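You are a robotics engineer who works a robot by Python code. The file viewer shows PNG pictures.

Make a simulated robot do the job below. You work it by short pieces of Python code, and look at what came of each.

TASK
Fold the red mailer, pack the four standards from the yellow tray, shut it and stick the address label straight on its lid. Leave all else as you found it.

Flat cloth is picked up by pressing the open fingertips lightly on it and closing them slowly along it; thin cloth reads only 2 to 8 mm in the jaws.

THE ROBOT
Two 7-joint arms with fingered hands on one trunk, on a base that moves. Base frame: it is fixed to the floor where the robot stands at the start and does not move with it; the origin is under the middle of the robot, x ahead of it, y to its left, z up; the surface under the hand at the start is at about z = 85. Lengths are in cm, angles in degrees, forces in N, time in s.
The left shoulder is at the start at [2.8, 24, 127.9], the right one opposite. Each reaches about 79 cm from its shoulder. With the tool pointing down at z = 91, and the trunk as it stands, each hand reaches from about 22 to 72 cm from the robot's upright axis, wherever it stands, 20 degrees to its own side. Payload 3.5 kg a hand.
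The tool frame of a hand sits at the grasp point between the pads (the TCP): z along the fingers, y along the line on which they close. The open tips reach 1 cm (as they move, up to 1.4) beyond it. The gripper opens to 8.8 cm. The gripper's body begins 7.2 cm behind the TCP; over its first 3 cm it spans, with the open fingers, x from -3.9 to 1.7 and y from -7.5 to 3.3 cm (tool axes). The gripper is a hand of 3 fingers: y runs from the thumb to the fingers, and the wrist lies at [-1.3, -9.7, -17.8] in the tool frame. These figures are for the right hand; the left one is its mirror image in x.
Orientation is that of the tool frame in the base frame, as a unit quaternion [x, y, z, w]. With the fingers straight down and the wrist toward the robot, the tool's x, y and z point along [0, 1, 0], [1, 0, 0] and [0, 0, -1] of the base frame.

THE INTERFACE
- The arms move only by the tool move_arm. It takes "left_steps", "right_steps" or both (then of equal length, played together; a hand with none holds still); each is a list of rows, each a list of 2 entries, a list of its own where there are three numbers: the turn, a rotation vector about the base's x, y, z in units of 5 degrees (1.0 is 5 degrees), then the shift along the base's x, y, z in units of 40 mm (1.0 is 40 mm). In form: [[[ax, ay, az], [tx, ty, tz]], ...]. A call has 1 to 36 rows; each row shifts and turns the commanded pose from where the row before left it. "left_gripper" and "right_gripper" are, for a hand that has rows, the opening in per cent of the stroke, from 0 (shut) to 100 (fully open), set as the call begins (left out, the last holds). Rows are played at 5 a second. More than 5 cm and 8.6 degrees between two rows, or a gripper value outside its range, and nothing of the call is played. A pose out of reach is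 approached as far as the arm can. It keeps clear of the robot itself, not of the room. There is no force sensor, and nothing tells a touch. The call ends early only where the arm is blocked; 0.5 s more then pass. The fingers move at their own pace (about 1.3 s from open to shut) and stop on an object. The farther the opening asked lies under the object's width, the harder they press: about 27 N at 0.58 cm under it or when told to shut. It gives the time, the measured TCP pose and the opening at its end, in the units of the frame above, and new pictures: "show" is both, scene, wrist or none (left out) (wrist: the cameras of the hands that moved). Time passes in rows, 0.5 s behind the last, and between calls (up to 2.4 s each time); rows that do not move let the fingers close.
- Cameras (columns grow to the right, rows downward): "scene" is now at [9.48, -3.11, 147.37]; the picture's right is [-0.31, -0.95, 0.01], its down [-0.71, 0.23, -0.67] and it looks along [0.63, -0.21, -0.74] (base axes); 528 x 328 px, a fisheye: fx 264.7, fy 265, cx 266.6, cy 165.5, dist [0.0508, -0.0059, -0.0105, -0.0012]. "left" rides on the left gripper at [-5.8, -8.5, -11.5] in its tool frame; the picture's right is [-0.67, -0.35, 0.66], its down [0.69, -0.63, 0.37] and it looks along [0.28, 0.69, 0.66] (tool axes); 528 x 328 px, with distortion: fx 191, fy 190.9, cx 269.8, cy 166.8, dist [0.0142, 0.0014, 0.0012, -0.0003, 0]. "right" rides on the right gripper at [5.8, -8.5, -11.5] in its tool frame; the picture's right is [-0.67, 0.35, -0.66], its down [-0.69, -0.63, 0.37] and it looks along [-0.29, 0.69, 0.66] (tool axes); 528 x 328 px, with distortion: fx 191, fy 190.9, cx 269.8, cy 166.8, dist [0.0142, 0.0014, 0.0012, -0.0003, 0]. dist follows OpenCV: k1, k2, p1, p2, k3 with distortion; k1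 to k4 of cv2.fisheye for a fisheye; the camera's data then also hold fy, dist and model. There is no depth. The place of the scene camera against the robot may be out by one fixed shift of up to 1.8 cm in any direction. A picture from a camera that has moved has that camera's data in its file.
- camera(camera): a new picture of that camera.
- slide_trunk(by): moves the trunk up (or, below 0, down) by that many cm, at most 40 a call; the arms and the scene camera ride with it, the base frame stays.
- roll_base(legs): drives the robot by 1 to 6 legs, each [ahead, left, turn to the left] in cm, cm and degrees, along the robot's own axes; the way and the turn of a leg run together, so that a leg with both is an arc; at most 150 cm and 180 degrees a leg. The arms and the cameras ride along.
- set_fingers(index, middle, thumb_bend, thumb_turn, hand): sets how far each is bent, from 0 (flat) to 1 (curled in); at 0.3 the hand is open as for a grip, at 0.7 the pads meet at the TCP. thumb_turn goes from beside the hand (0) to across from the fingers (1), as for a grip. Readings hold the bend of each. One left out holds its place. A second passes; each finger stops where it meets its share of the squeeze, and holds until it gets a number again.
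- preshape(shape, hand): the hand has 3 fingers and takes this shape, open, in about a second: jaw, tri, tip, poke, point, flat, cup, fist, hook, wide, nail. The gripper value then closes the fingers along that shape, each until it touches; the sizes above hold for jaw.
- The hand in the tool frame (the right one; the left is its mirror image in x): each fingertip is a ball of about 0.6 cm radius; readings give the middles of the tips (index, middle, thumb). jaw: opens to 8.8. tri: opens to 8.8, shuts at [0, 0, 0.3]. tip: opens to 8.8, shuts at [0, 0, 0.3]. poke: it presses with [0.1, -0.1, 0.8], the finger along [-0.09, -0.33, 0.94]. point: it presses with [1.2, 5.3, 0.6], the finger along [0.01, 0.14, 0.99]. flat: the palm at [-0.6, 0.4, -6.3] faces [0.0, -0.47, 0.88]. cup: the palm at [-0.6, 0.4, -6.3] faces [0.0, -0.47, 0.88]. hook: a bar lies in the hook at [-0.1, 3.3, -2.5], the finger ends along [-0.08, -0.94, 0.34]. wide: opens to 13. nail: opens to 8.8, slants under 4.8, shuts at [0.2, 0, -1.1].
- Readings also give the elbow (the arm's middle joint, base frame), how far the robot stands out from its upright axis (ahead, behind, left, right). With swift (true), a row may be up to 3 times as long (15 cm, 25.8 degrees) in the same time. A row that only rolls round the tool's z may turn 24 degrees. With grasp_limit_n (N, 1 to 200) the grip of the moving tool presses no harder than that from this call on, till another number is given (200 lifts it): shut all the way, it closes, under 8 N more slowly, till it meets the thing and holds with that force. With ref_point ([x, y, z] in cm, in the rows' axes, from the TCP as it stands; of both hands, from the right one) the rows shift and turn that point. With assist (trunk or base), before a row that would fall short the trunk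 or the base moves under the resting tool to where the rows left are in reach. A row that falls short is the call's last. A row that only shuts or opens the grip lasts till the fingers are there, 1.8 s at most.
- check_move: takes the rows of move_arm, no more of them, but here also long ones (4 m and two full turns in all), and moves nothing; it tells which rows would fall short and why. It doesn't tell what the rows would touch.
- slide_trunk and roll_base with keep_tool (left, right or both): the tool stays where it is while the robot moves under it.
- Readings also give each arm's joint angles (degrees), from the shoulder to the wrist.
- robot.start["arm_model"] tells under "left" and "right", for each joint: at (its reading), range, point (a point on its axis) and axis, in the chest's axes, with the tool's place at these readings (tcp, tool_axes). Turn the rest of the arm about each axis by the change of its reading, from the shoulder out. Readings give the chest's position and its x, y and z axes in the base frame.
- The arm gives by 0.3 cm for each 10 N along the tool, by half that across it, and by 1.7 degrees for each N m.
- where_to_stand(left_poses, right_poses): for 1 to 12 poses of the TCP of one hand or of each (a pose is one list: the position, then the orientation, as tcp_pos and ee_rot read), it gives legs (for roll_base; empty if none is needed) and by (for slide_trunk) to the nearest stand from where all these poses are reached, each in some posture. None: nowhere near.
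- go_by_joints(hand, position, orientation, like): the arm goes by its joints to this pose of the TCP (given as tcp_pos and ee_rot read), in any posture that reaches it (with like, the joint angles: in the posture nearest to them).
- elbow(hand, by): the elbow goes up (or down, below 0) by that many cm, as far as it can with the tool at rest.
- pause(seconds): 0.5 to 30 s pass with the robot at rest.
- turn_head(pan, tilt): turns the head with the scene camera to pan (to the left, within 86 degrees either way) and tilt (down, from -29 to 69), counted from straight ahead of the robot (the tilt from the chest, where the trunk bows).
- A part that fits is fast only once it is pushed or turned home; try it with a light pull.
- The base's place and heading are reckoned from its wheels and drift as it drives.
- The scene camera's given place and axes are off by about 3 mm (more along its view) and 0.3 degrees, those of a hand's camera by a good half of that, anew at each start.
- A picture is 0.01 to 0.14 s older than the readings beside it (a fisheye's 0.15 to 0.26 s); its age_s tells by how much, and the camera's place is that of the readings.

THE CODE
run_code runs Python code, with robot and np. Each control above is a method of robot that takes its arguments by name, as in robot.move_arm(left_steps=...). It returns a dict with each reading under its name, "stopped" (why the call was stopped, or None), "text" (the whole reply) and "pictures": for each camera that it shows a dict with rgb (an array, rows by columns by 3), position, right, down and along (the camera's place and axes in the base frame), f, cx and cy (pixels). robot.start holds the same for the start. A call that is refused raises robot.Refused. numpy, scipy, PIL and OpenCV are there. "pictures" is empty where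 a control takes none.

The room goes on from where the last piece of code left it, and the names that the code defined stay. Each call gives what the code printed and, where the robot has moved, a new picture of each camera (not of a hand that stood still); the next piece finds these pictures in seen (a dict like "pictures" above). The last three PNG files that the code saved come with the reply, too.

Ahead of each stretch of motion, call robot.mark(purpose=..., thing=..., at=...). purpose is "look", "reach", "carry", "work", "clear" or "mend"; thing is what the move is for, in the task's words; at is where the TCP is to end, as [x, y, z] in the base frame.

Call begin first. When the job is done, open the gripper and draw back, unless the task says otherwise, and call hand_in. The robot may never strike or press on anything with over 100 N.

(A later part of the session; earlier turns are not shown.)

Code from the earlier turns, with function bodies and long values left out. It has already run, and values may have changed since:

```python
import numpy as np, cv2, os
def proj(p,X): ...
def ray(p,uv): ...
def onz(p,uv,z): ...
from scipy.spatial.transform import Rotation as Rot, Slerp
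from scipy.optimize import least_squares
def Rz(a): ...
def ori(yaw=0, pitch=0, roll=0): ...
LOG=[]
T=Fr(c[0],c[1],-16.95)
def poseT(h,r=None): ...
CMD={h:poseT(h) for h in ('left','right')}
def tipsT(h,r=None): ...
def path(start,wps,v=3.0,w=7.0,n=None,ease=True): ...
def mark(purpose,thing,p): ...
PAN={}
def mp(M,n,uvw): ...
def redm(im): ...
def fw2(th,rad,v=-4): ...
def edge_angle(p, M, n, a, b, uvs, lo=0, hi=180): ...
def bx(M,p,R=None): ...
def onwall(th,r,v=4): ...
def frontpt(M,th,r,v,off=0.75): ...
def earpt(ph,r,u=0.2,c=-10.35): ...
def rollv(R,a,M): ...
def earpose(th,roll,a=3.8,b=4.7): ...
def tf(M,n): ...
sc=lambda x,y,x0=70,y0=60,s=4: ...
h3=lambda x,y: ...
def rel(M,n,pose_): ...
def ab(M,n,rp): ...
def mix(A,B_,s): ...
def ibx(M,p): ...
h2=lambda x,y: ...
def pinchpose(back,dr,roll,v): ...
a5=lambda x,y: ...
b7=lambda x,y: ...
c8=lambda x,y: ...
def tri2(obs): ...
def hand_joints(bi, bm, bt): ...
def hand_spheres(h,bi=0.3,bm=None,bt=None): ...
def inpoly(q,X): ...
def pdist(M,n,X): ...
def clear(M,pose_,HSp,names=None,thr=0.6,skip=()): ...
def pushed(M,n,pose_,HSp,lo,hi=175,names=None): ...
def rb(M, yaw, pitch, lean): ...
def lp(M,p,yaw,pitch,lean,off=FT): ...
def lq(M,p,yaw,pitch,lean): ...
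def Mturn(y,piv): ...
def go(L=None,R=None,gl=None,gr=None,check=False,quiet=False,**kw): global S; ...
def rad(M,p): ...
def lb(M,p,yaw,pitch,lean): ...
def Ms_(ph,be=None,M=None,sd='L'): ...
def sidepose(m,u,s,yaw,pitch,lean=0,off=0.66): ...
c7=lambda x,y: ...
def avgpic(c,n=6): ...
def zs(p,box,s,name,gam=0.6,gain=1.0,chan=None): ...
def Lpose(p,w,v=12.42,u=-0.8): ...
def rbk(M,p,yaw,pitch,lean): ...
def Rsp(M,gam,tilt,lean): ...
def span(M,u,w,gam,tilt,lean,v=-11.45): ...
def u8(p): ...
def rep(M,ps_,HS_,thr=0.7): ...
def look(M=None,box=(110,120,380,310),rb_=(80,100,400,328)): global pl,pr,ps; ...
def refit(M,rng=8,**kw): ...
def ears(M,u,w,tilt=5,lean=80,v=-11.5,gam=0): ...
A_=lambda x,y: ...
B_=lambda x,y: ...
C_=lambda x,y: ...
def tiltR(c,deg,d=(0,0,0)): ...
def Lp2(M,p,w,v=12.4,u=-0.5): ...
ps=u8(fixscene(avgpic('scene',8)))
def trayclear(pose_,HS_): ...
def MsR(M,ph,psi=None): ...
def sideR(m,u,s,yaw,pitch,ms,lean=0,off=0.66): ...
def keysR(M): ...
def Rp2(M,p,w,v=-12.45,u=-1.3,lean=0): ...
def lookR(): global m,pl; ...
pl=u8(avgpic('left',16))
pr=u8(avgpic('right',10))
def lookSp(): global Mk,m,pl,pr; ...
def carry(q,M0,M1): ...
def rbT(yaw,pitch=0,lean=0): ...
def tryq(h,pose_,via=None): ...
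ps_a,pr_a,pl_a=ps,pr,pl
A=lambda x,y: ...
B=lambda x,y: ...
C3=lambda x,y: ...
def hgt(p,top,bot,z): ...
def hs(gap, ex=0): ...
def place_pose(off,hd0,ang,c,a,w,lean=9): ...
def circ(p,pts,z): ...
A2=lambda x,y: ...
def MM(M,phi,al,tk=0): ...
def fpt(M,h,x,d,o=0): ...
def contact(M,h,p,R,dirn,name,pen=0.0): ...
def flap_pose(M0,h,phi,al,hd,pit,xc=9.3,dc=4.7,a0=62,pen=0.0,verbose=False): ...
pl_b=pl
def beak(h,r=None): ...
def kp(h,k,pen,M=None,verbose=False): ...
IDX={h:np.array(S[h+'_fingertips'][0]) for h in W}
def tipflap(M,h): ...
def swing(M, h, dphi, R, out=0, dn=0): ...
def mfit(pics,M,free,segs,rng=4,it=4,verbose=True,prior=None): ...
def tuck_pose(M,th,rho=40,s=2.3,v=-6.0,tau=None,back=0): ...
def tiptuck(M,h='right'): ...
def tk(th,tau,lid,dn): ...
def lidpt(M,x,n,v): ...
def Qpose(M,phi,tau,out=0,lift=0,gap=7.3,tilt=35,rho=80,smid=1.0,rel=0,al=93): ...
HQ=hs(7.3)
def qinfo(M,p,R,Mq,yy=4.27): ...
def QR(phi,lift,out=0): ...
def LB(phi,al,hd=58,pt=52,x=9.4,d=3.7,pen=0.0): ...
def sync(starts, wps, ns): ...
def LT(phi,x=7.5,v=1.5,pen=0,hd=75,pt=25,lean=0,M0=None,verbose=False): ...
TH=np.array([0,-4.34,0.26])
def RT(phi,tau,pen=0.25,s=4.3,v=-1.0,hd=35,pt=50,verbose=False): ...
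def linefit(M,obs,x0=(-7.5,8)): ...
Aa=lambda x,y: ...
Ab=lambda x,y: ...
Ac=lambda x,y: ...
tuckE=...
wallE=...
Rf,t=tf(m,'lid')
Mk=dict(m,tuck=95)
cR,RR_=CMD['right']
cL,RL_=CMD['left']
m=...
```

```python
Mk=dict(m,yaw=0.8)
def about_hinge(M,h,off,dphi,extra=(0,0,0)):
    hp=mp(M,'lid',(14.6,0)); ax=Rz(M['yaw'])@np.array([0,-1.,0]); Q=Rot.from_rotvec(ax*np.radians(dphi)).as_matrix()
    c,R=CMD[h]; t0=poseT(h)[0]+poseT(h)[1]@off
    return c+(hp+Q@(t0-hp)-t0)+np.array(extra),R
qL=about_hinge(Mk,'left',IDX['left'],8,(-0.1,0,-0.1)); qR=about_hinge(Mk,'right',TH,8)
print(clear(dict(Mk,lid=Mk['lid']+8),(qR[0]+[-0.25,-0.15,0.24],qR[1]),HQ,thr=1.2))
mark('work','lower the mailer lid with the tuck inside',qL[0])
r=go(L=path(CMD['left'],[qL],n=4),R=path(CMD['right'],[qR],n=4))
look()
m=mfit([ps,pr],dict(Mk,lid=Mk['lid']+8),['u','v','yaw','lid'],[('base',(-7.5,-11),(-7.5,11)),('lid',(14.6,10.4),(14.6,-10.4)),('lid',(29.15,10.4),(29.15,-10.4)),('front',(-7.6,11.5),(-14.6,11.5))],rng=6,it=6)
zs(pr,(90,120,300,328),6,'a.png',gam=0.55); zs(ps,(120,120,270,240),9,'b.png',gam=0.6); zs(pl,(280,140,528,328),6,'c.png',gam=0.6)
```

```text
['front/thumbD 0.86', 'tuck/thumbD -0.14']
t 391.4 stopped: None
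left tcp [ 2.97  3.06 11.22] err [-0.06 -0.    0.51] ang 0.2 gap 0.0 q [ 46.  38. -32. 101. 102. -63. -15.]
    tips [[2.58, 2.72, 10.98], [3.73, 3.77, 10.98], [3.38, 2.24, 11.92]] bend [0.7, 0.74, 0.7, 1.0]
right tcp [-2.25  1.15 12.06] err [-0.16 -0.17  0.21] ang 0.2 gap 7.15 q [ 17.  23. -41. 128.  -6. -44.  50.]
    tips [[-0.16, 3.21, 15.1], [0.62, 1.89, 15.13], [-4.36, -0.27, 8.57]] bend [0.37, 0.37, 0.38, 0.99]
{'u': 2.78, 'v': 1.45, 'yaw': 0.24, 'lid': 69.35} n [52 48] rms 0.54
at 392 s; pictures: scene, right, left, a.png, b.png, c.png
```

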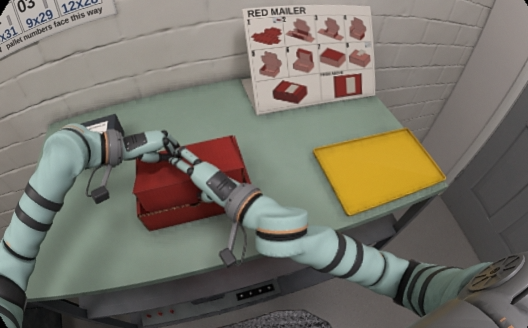

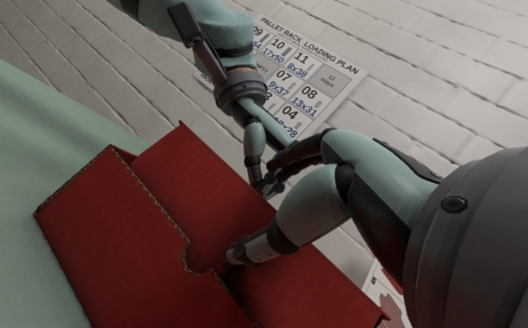

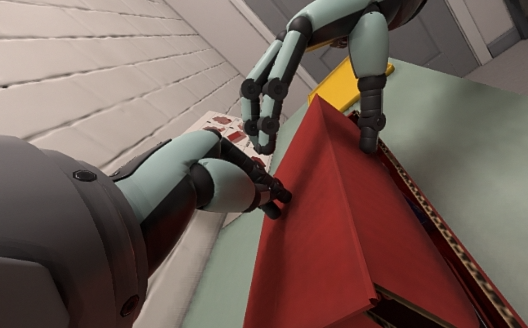

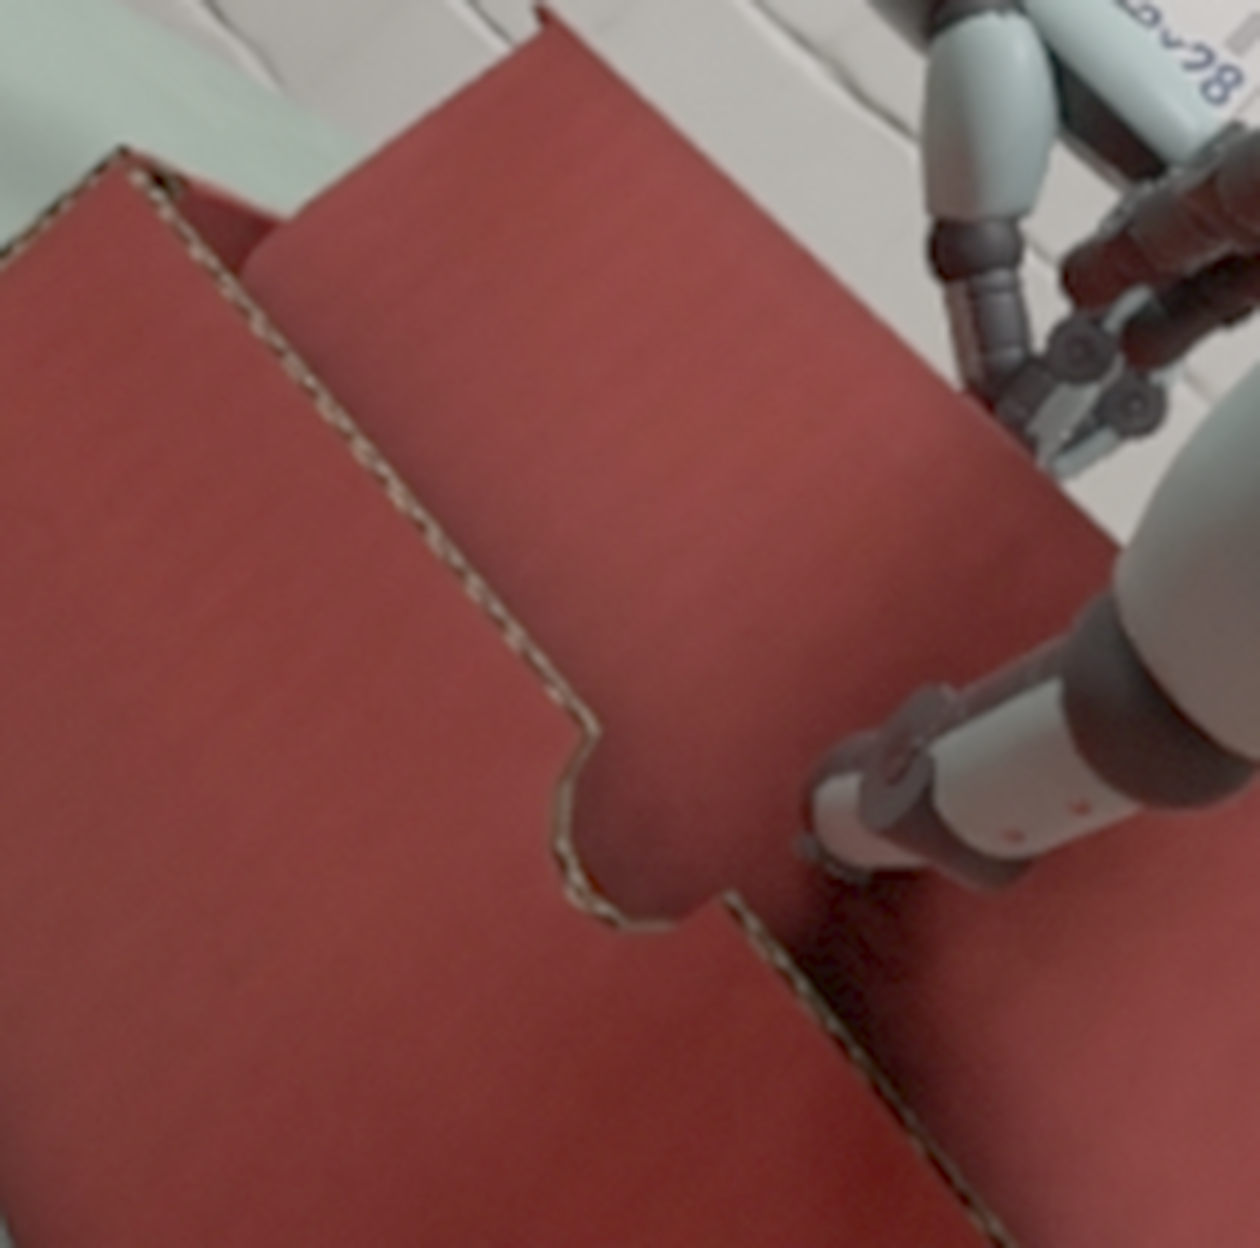

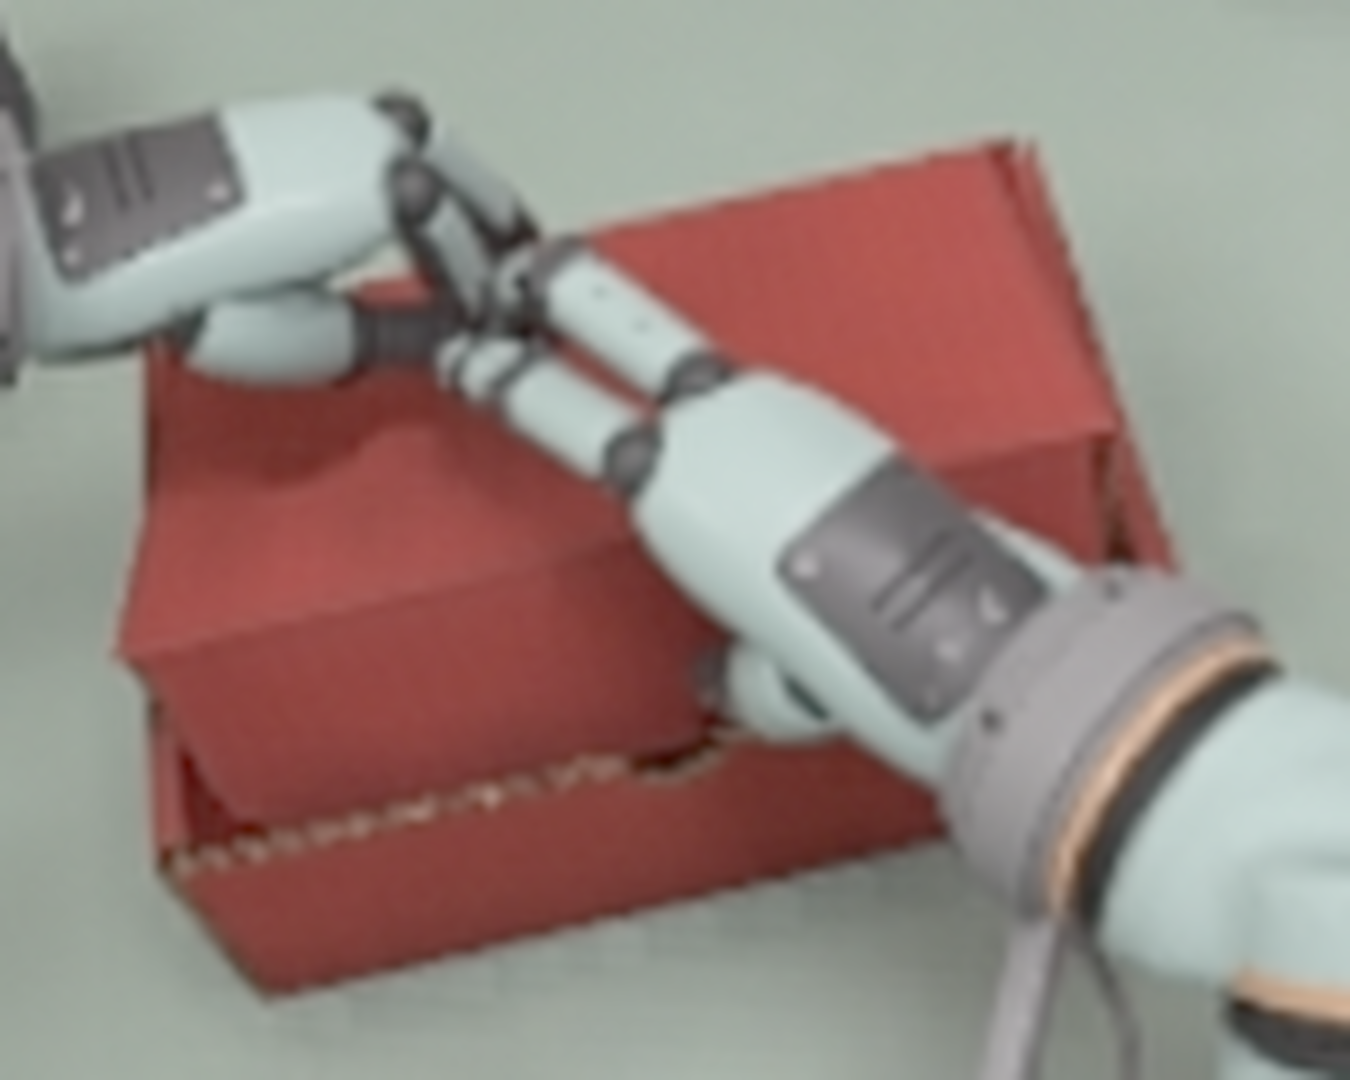

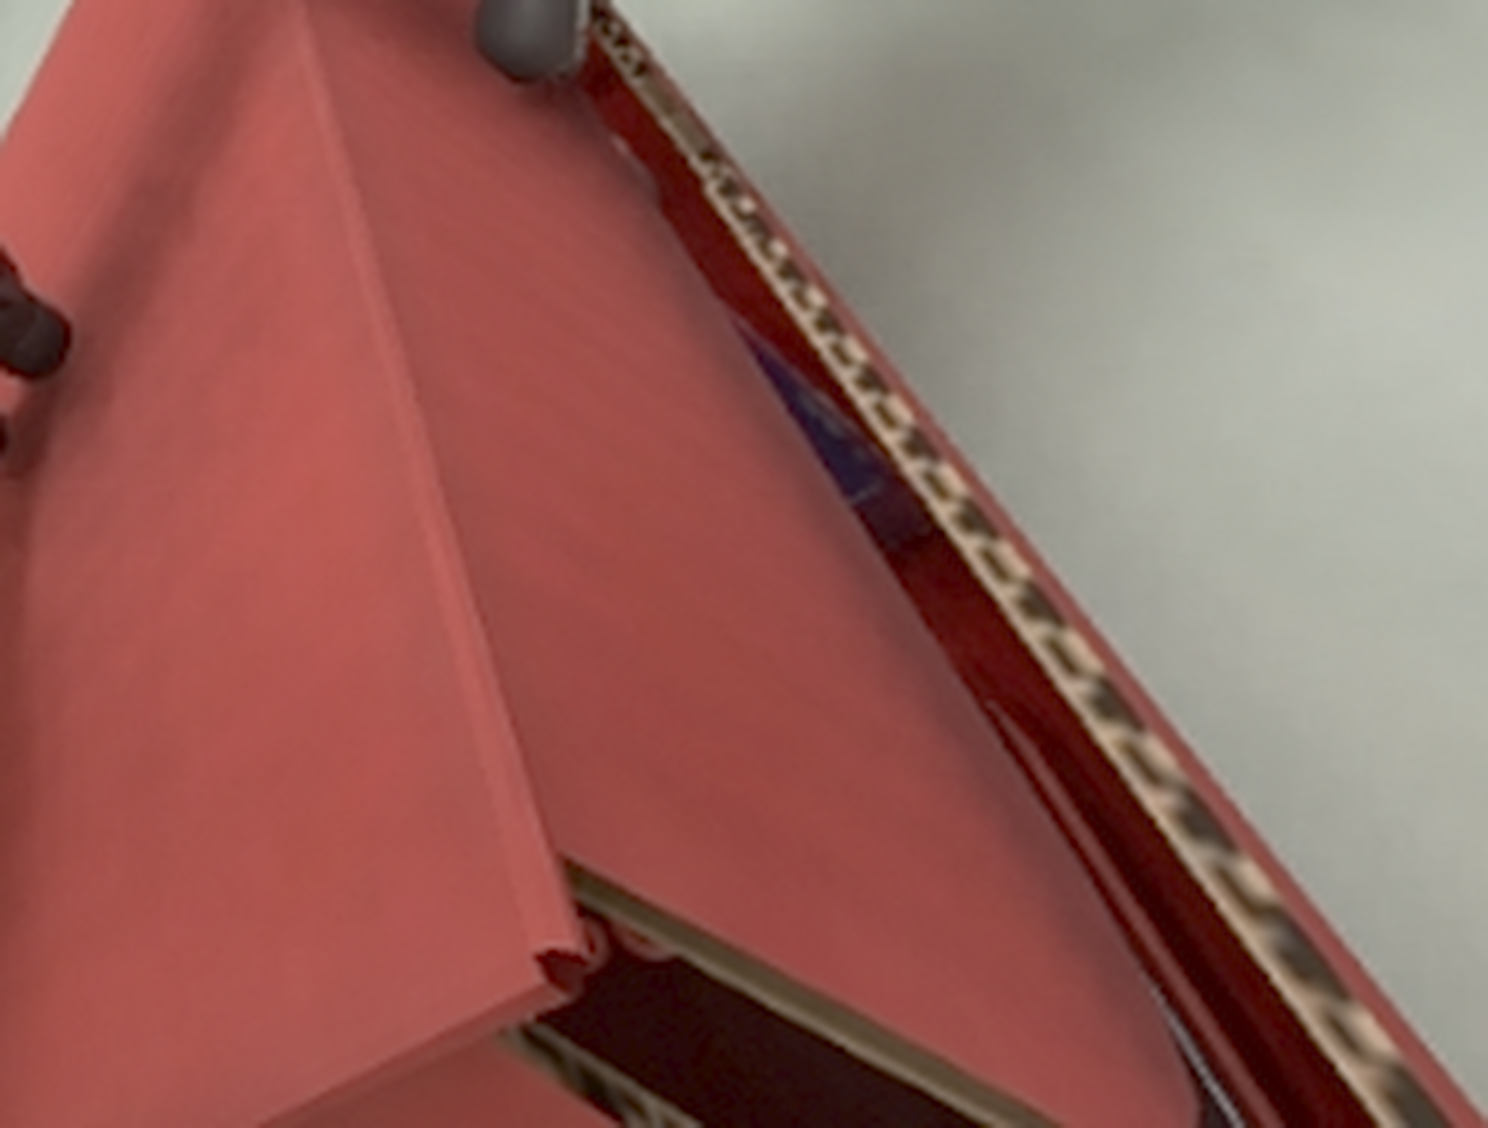

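```python
Mk=dict(m,tuck=101); ph=Mk['lid']+Mk['back']-90; print(ph)
wL=[about_hinge(Mk,'left',IDX['left'],d,(0.05*i,0,-e)) for i,(d,e) in enumerate([(4,0.0),(13,0.1),(91.5-ph,0.35)])]
cR,RR_=CMD['right']
wR=[(cR+[-0.7,-0.2,0.1],RR_),(cR+[-2.0,-1.8,1.5],RR_),(cR+[-2.2,-4.5,2.5],RR_)]
PL,PR=sync([CMD['left'],CMD['right']],[wL,wR],[3,3,4])
mark('work','press the mailer lid home',wL[-1][0])
r=go(L=PL,R=PR); print(r['left_fingertips'])
look()
m=mfit([ps,pr],dict(Mk,lid=91,tuck=88),['u','v','yaw'],[('base',(-7.5,-11),(-7.5,11)),('back',(14.6,10.4),(14.6,-10.4)),('front',(-7.6,11.5),(-14.6,11.5)),('front',(-7.6,-11.5),(-14.6,-11.5))],rng=6,it=6)
zs(pr,(0,60,400,328),3,'a.png',gam=0.6); zs(ps,(120,120,270,240),9,'b.png',gam=0.6); zs(pl,(200,60,528,328),4,'c.png',gam=0.6)
```

```text
68.49012136290571
t 394.8 stopped: None
left tcp [2.08 2.88 7.92] err [-0.23 -0.19  0.93] ang 0.3 gap 0.0 q [ 41.  35. -32. 100. 100. -62. -19.]
    tips [[1.54, 2.98, 7.75], [2.79, 3.59, 7.87], [2.39, 2.05, 8.82]] bend [0.72, 0.75, 0.72, 1.0]
right tcp [-4.38 -3.32 14.43] err [-0.09 -0.13  0.08] ang 0.2 gap 7.15 q [ 14.  31. -37. 138.   1. -46.  50.]
    tips [[-2.31, -1.25, 17.48], [-1.53, -2.57, 17.51], [-6.47, -4.74, 10.93]] bend [0.37, 0.37, 0.38, 0.99]
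[[-0.5, -0.28, 0.06], [0.86, -0.49, -0.18], [0.1, 1.18, -0.44]]
{'u': 2.67, 'v': 1.37, 'yaw': 0.27} n [57 47] rms 0.82
at 395 s; pictures: scene, right, left, a.png, b.png, c.png
```

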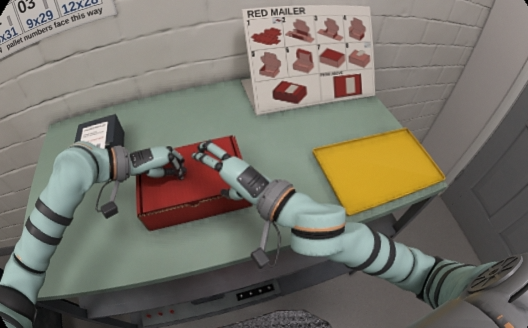

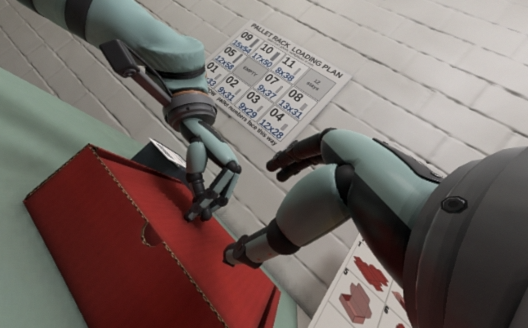

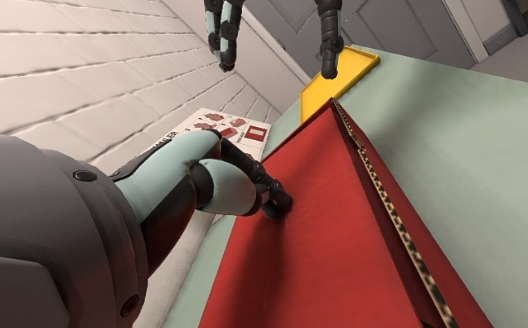

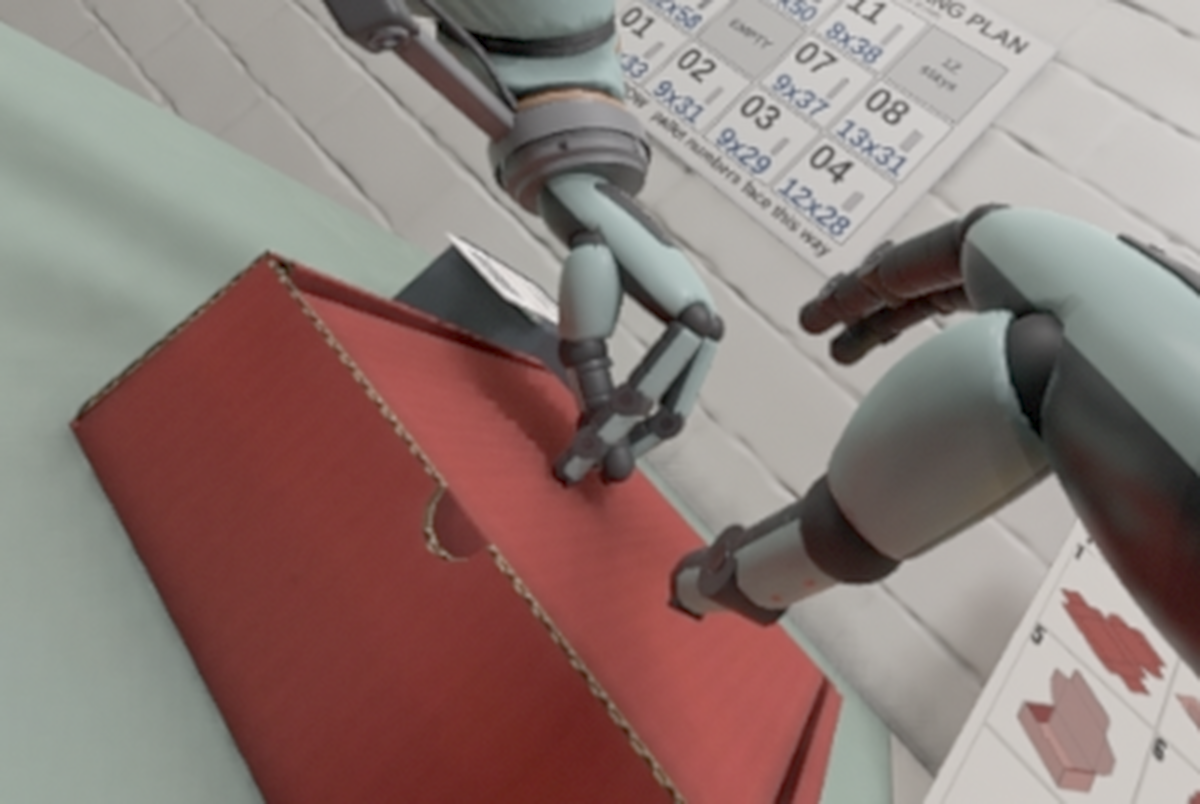

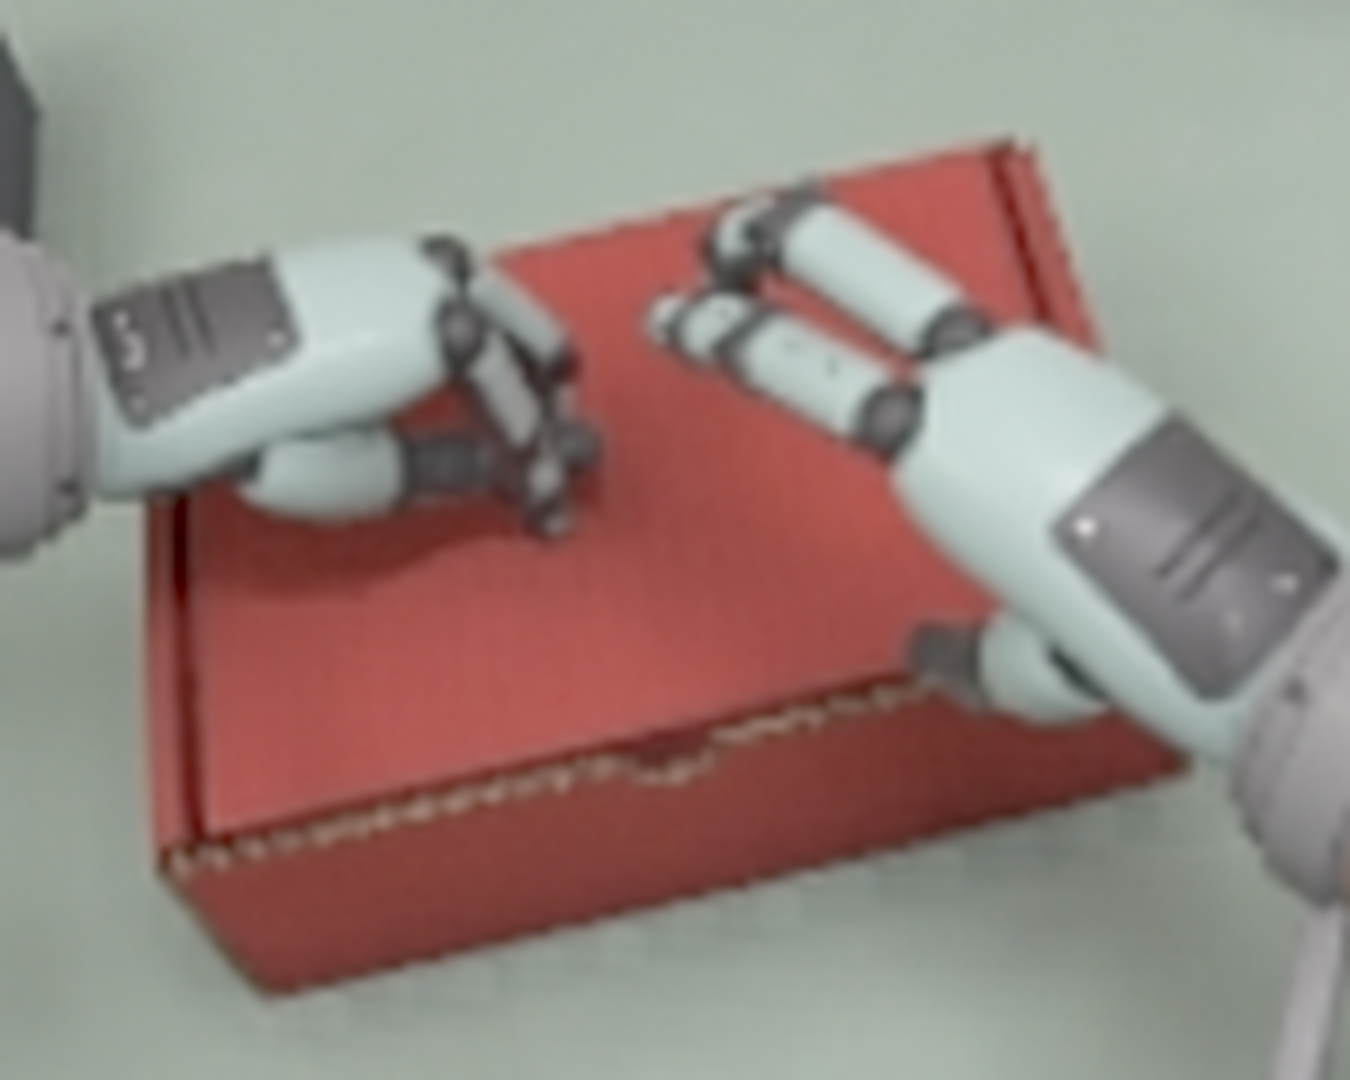

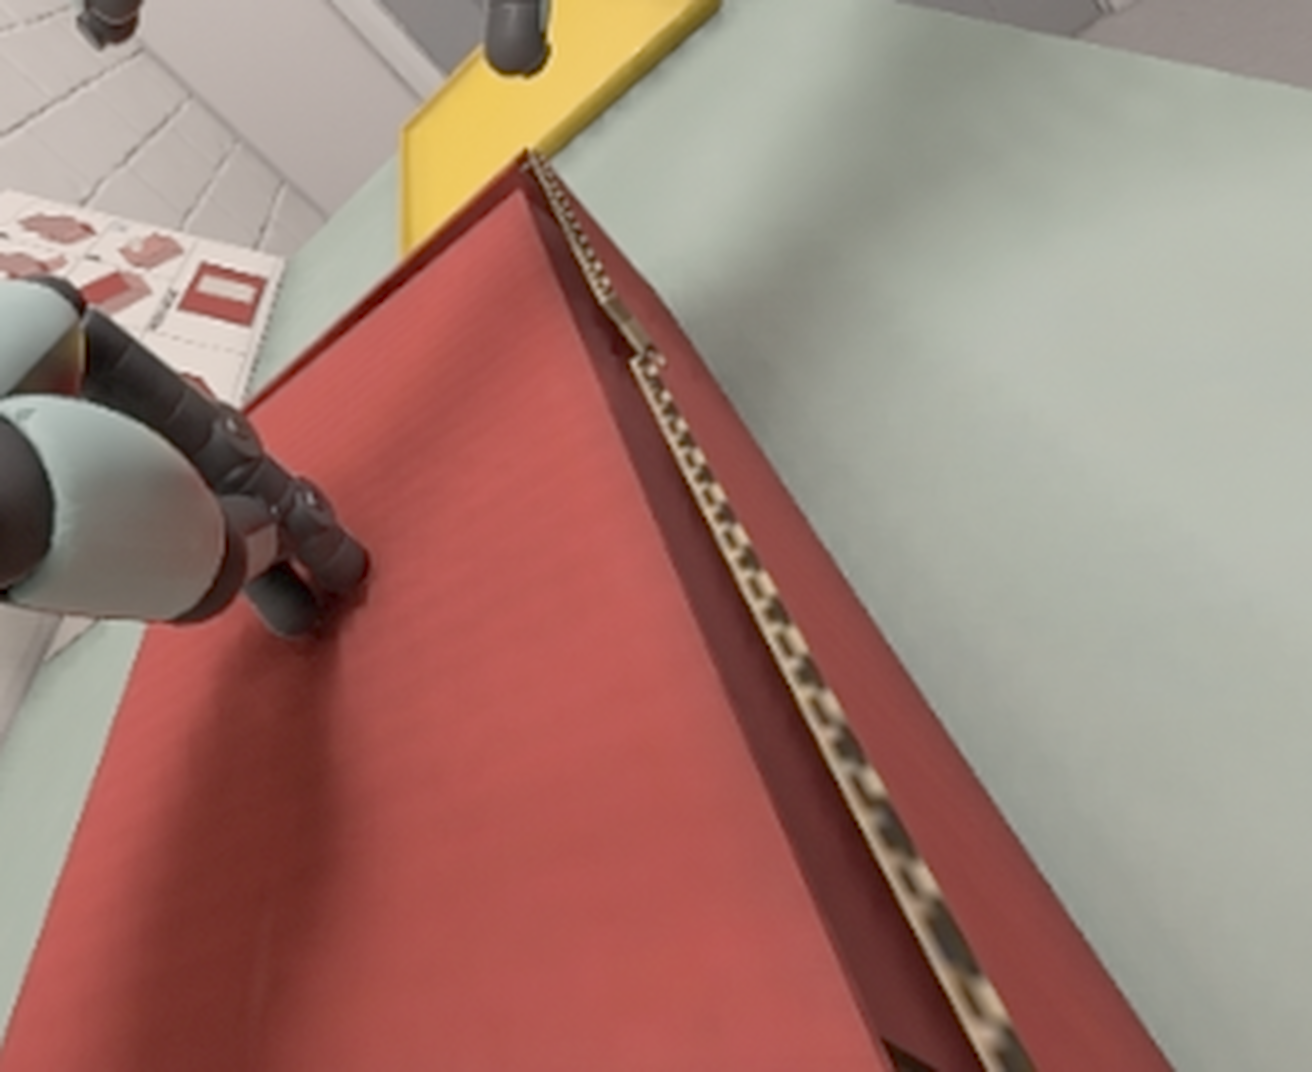

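```python
Mk=dict(m)
zs(ps_a,(65,110,135,180),14,'a.png',gam=0.7); zs(pl_a,(230,250,370,328),10,'b.png',gam=0.7); zs(pl_b,(240,250,380,328),10,'c.png',gam=0.7)
print([ (r['t'],list(r['pictures'])) for r in LOG[-5:]], list(seen))
```

```text
[(380.4, []), (386.9, []), (390.1, []), (391.4, []), (394.8, [])] ['scene', 'right', 'left']
at 395 s; pictures: a.png, b.png, c.png
```

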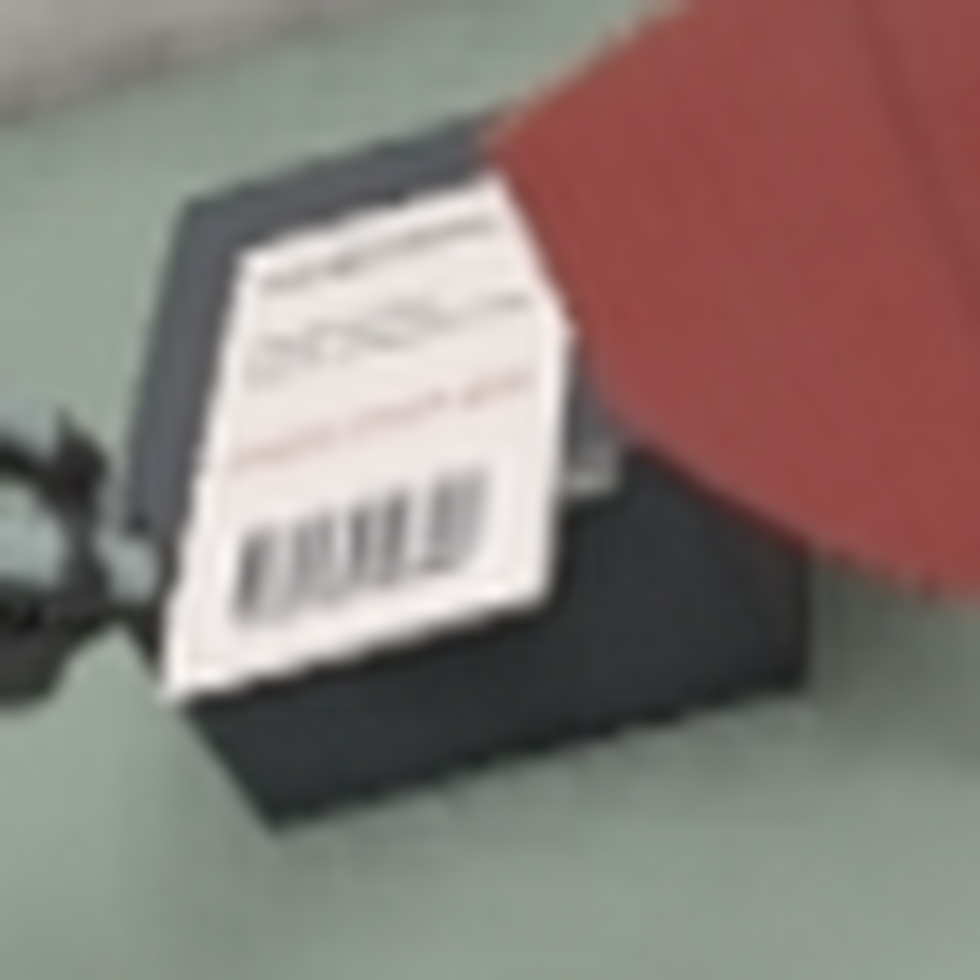

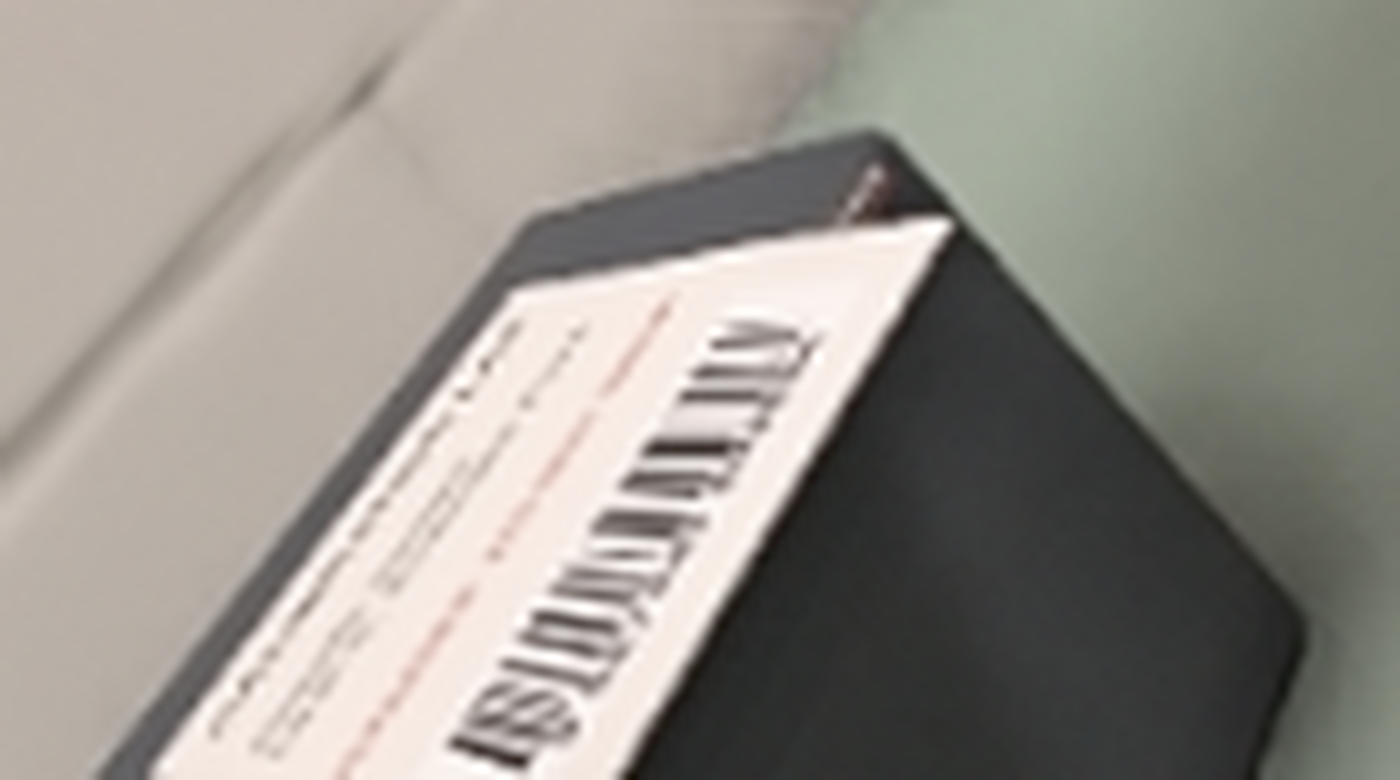

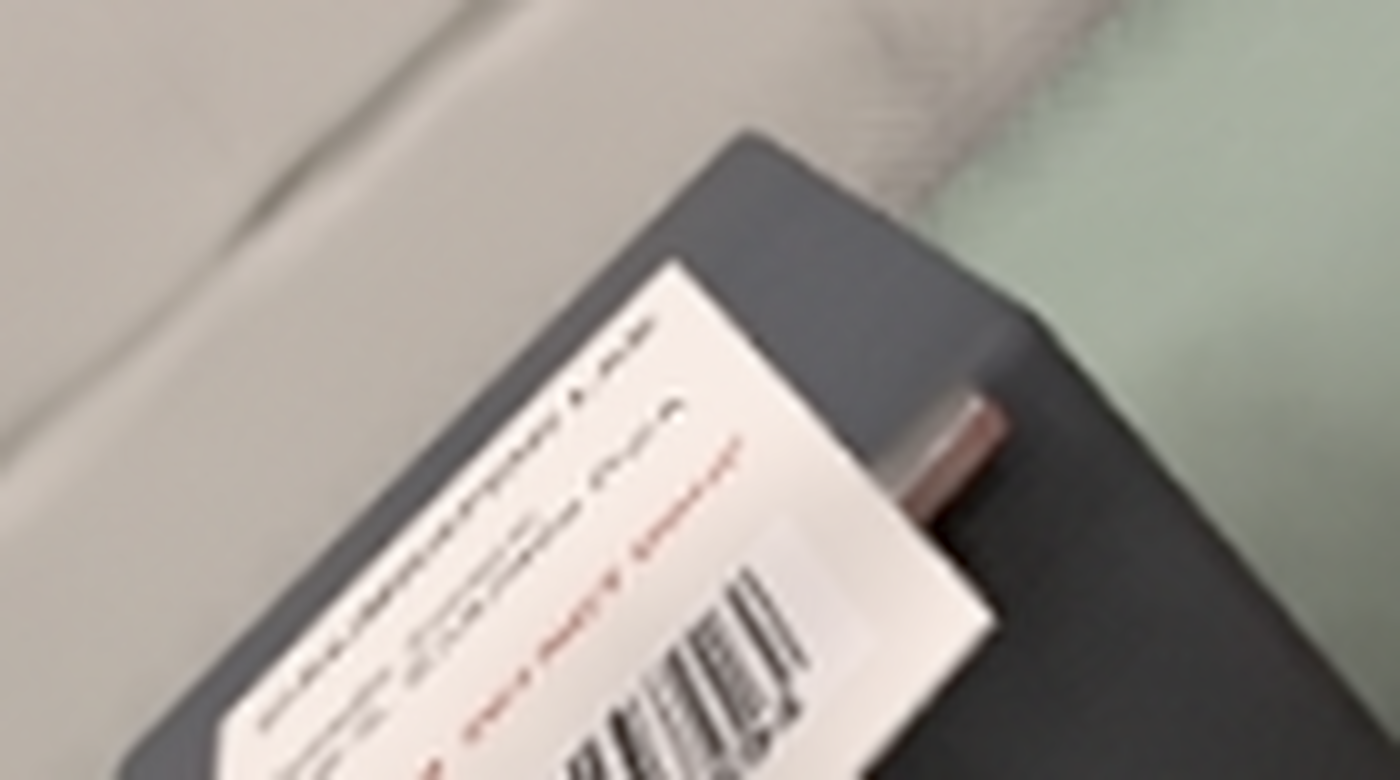

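```python
Sa=lambda x,y:sc(x,y,65,110,14); La=lambda x,y:sc(x,y,230,250,10); Lb=lambda x,y:sc(x,y,240,250,10)
def tri3(obs,x0=(18,25,8)):
    f=lambda X:np.concatenate([proj(p,X)-np.array(uv) for p,uv in obs])
    r=least_squares(f,T.w(x0)); return T.l(r.x).round(2),round(float(np.abs(r.fun).max()),2)
FRc=tri3([(ps_a,Sa(552,598)),(pl_a,La(955,218)),(pl_b,Lb(998,620))]); print('label FR',FRc)
RLc=tri3([(ps_a,Sa(240,252)),(pl_a,La(150,768)),(pl_b,Lb(218,718))]); print('label RL',RLc)
RRc=tri3([(pl_a,La(513,290)),(pl_b,Lb(675,260)),(ps_a,((237+.5)/5-.5+60,(255+.5)/5-.5+70))]); print('label RR',RRc)
print('bar R',tri3([(ps_a,Sa(612,480)),(pl_a,La(885,172)),(pl_b,Lb(995,405))]))
print('disp FR bottom',tri3([(ps_a,Sa(808,685)),(pl_a,La(1308,635))]))
print('disp FR top',tri3([(pl_a,La(875,128)),(pl_b,Lb(1035,315))]))
print('disp RR top',tri3([(pl_a,La(530,215)),(pl_b,Lb(748,128))]))
print('FL at w',[T.l(onz(ps_a,Sa(160,698),85+FRc[0][2])).round(2)],'disp FL bottom',T.l(onz(ps_a,Sa(275,833),85)).round(2))
zs(pr,(125,130,200,190),14,'a.png',gam=0.7)
```

```text
label FR (array([14.47, 21.07,  7.79]), 1.6)
label RL (array([25.65, 28.75,  7.99]), 1.19)
label RR (array([25.62, 21.24,  7.96]), 0.82)
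bar R (array([16.89, 19.95,  7.74]), 1.32)
disp FR bottom (array([17.73, 19.28,  0.49]), 0.36)
disp FR top (array([18.21, 18.98,  7.53]), 0.0)
disp RR top (array([28.82, 19.15,  7.66]), 0.3)
FL at w [array([14.03, 28.83,  7.79])] disp FL bottom [17.75 31.12  0.  ]
at 395 s; pictures: a.png
```

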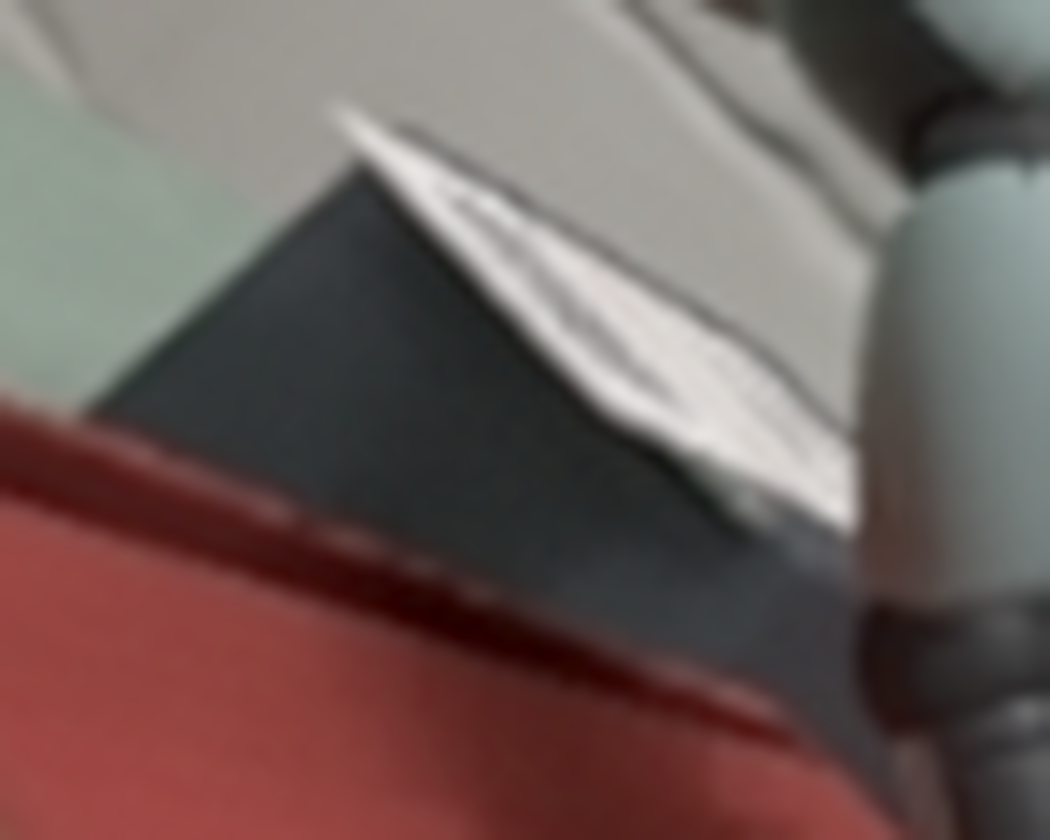

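```python
HL=hand_spheres('left',0.6)
def Rlab(th,rho,yaw=0): return Rz(yaw)@ori(0,th,-rho)
for th,rho in ((56,35),(54,40),(60,25)):
    R=Rlab(th,rho); print(th,rho)
    pre=(np.array([11.8,25,8.3]),R); gp=(np.array([15.3,25,8.3]),R); up=(np.array([17.5,25,19.5]),R); pl1=(np.array([3,-0.6,16]),R); pl2=(np.array([-1.5,-0.6,8.9]),R)
    via=[(np.array([3,8,12.5]),rb(Mk,-65,30,0))]
    for q in (pre,gp,up,pl1,pl2):
        print('   ',tryq('left',q,via=via),clear(Mk,q,HL,thr=2.5,skip=('tuck','flL','flR'))); via.append(q)
R=Rlab(56,35)
W1=[(np.array([3,8,12.5]),rb(Mk,-65,30,0)),(np.array([11.8,25,8.3]),R),(np.array([15.3,25,8.3]),R),(np.array([17.5,25,19.5]),R),(np.array([3,-0.6,18]),R),(np.array([-1.5,-0.6,8.9]),R)]
Rr=rb(Mk,80,25,0)
go(L=path(CMD['left'],W1,n=34),R=path(CMD['right'],[(bx(Mk,(0,-14,15)),Rr)],n=14),check=True);
```

```text
56 35
    (array([ 15.,  19.,   8.,  91., 111., -35., -51.]), 0.0, array([-34.,  34.,   5.]), array([-5., 36.,  8.])) ['table/wrist 1.99']
    (array([ 22.,  18.,   9.,  83., 113., -37., -54.]), 0.0, array([-30.,  33.,   6.]), array([-2., 36.,  8.])) ['table/wrist 1.99']
    (array([ 29.,  31.,   2.,  92.,  92., -29., -21.]), 0.0, array([-26.,  39.,  10.]), array([ 1., 36., 19.])) []
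    (array([  6., -15., -16., 118.,  31., -33.,  -7.]), 0.0, array([-39.,  16.,   3.]), array([-14.,  11.,  16.])) []
    (array([ -5.,  -5., -25., 116.,  33., -15., -14.]), 0.0, array([-45.,  20.,   2.]), array([-18.,  11.,   9.])) ['front/thumbM 0.24', 'lid/thumbD -0.62']
54 40
    (array([ 17.,  21.,   8.,  88., 116., -40., -48.]), 0.0, array([-33.,  35.,   5.]), array([-4., 37.,  8.])) ['table/wrist 1.98']
    (array([ 23.,  20.,   8.,  80., 118., -42., -52.]), 0.0, array([-29.,  34.,   6.]), array([-1., 37.,  8.])) ['table/wrist 1.98']
    (array([ 30.,  33.,   1.,  88., 103., -31., -25.]), 0.0, array([-26.,  39.,  11.]), array([ 1., 37., 19.])) []
    (array([  9., -10., -16., 118.,  36., -35.,  -0.]), 0.0, array([-38.,  18.,   3.]), array([-13.,  12.,  16.])) []
    (array([ -2.,  -1., -25., 116.,  37., -16.,  -9.]), 0.0, array([-43.,  23.,   2.]), array([-18.,  12.,   9.])) ['front/thumbM 0.37', 'lid/thumbD -0.60']
60 25
    (array([ 13.,  16.,   6.,  96., 103., -24., -58.]), 0.0, array([-35.,  33.,   4.]), array([-7., 34.,  8.])) ['table/wrist 1.69']
    (array([ 19.,  15.,   8.,  88., 105., -26., -62.]), 0.0, array([-32.,  32.,   5.]), array([-3., 34.,  8.])) ['table/wrist 1.69']
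    (array([ 28.,  17.,  11.,  97.,  71., -33., -19.]), 0.0, array([-27.,  33.,   7.]), array([-1., 34., 19.])) []
    (array([  0., -23., -19., 118.,  21., -26., -18.]), 0.0, array([-42.,  12.,   5.]), array([-15.,   8.,  15.])) []
    (array([ -9., -13., -27., 115.,  20.,  -8., -21.]), 0.0, array([-47.,  17.,   4.]), array([-20.,   8.,   8.])) ['front/thumbM -0.01', 'lid/thumbD -0.62']
left 34 rows; max step 4.6 cm 7.2 deg
right 34 rows; max step 1.1 cm 5.1 deg
every row is in reach
left fingertips at the last pose, as now bent (base frame): [[50.9, -32.6, 94.0], [51.5, -31.5, 93.4], [51.9, -32.1, 95.5]]
right fingertips at the last pose, as now bent (base frame): [[53.2, -41.3, 101.6], [54.5, -42.0, 101.7], [50.1, -48.4, 98.2]]
at 397 s; pictures: scene
```

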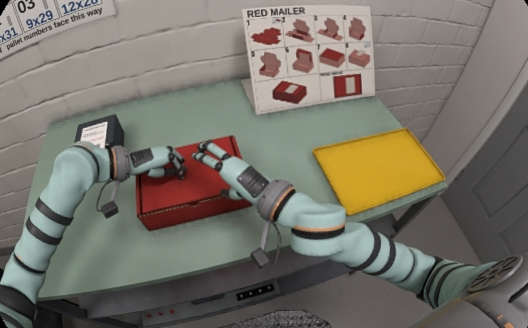

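```python
RLb=Rlab(53,42)
pre=(np.array([11.3,25.0,8.15]),RLb)
c0,R0=CMD['left']
PL=path(CMD['left'],[(c0+[0,0.3,3.5],R0),(np.array([4.5,13,12.5]),rb(Mk,-62,33,0)),(np.array([8.5,23,9.3]),RLb),pre],v=2.6,w=7)
print(len(PL),[clear(Mk,q,HL,thr=1.2,skip=('tuck','flL','flR')) for q in PL[2:]])
Rr=rb(Mk,85,12,6)
PR=path(CMD['right'],[(bx(Mk,(-3,-10,16.5)),rb(Mk,58,32,3)),(bx(Mk,(1,-15,14.5)),Rr)],n=max(len(PL),13))
mark('reach','address label',(15.3,25,8.3))
r=go(L=PL,R=PR,gl=32,gr=35,grasp_limit_n=10); print(r['left_fingertips'])
look()
zs(pl,(150,60,450,328),4,'a.png',gam=0.8); zs(ps,(50,100,290,250),6,'b.png',gam=0.8); zs(pr,(0,0,528,328),3,'c.png',gam=0.7)
```

```text
16 [[], [], [], [], [], [], [], [], [], [], [], [], [], []]
t 401.6 stopped: None
left tcp [11.38 25.2   8.33] err [0.08 0.2  0.18] ang 0.1 gap 1.11 q [ 16.  23.   7.  89. 119. -40. -47.]
    tips [[10.89, 25.16, 8.59], [11.41, 26.33, 8.06], [11.61, 25.6, 9.35]] bend [0.75, 0.75, 0.79, 1.0]
right tcp [  3.84 -13.61  14.66] err [0.1  0.02 0.16] ang 0.4 gap 4.5 q [ 73.  69. -67. 101. 139. -53. -44.]
    tips [[3.53, -10.76, 14.94], [4.96, -10.75, 15.09], [3.69, -16.36, 13.81]] bend [0.5, 0.49, 0.5, 1.0]
[[-0.39, -0.09, -0.38], [0.97, -0.2, -0.62], [0.01, 0.95, -0.59]]
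at 402 s; pictures: scene, right, left, a.png, b.png, c.png
```

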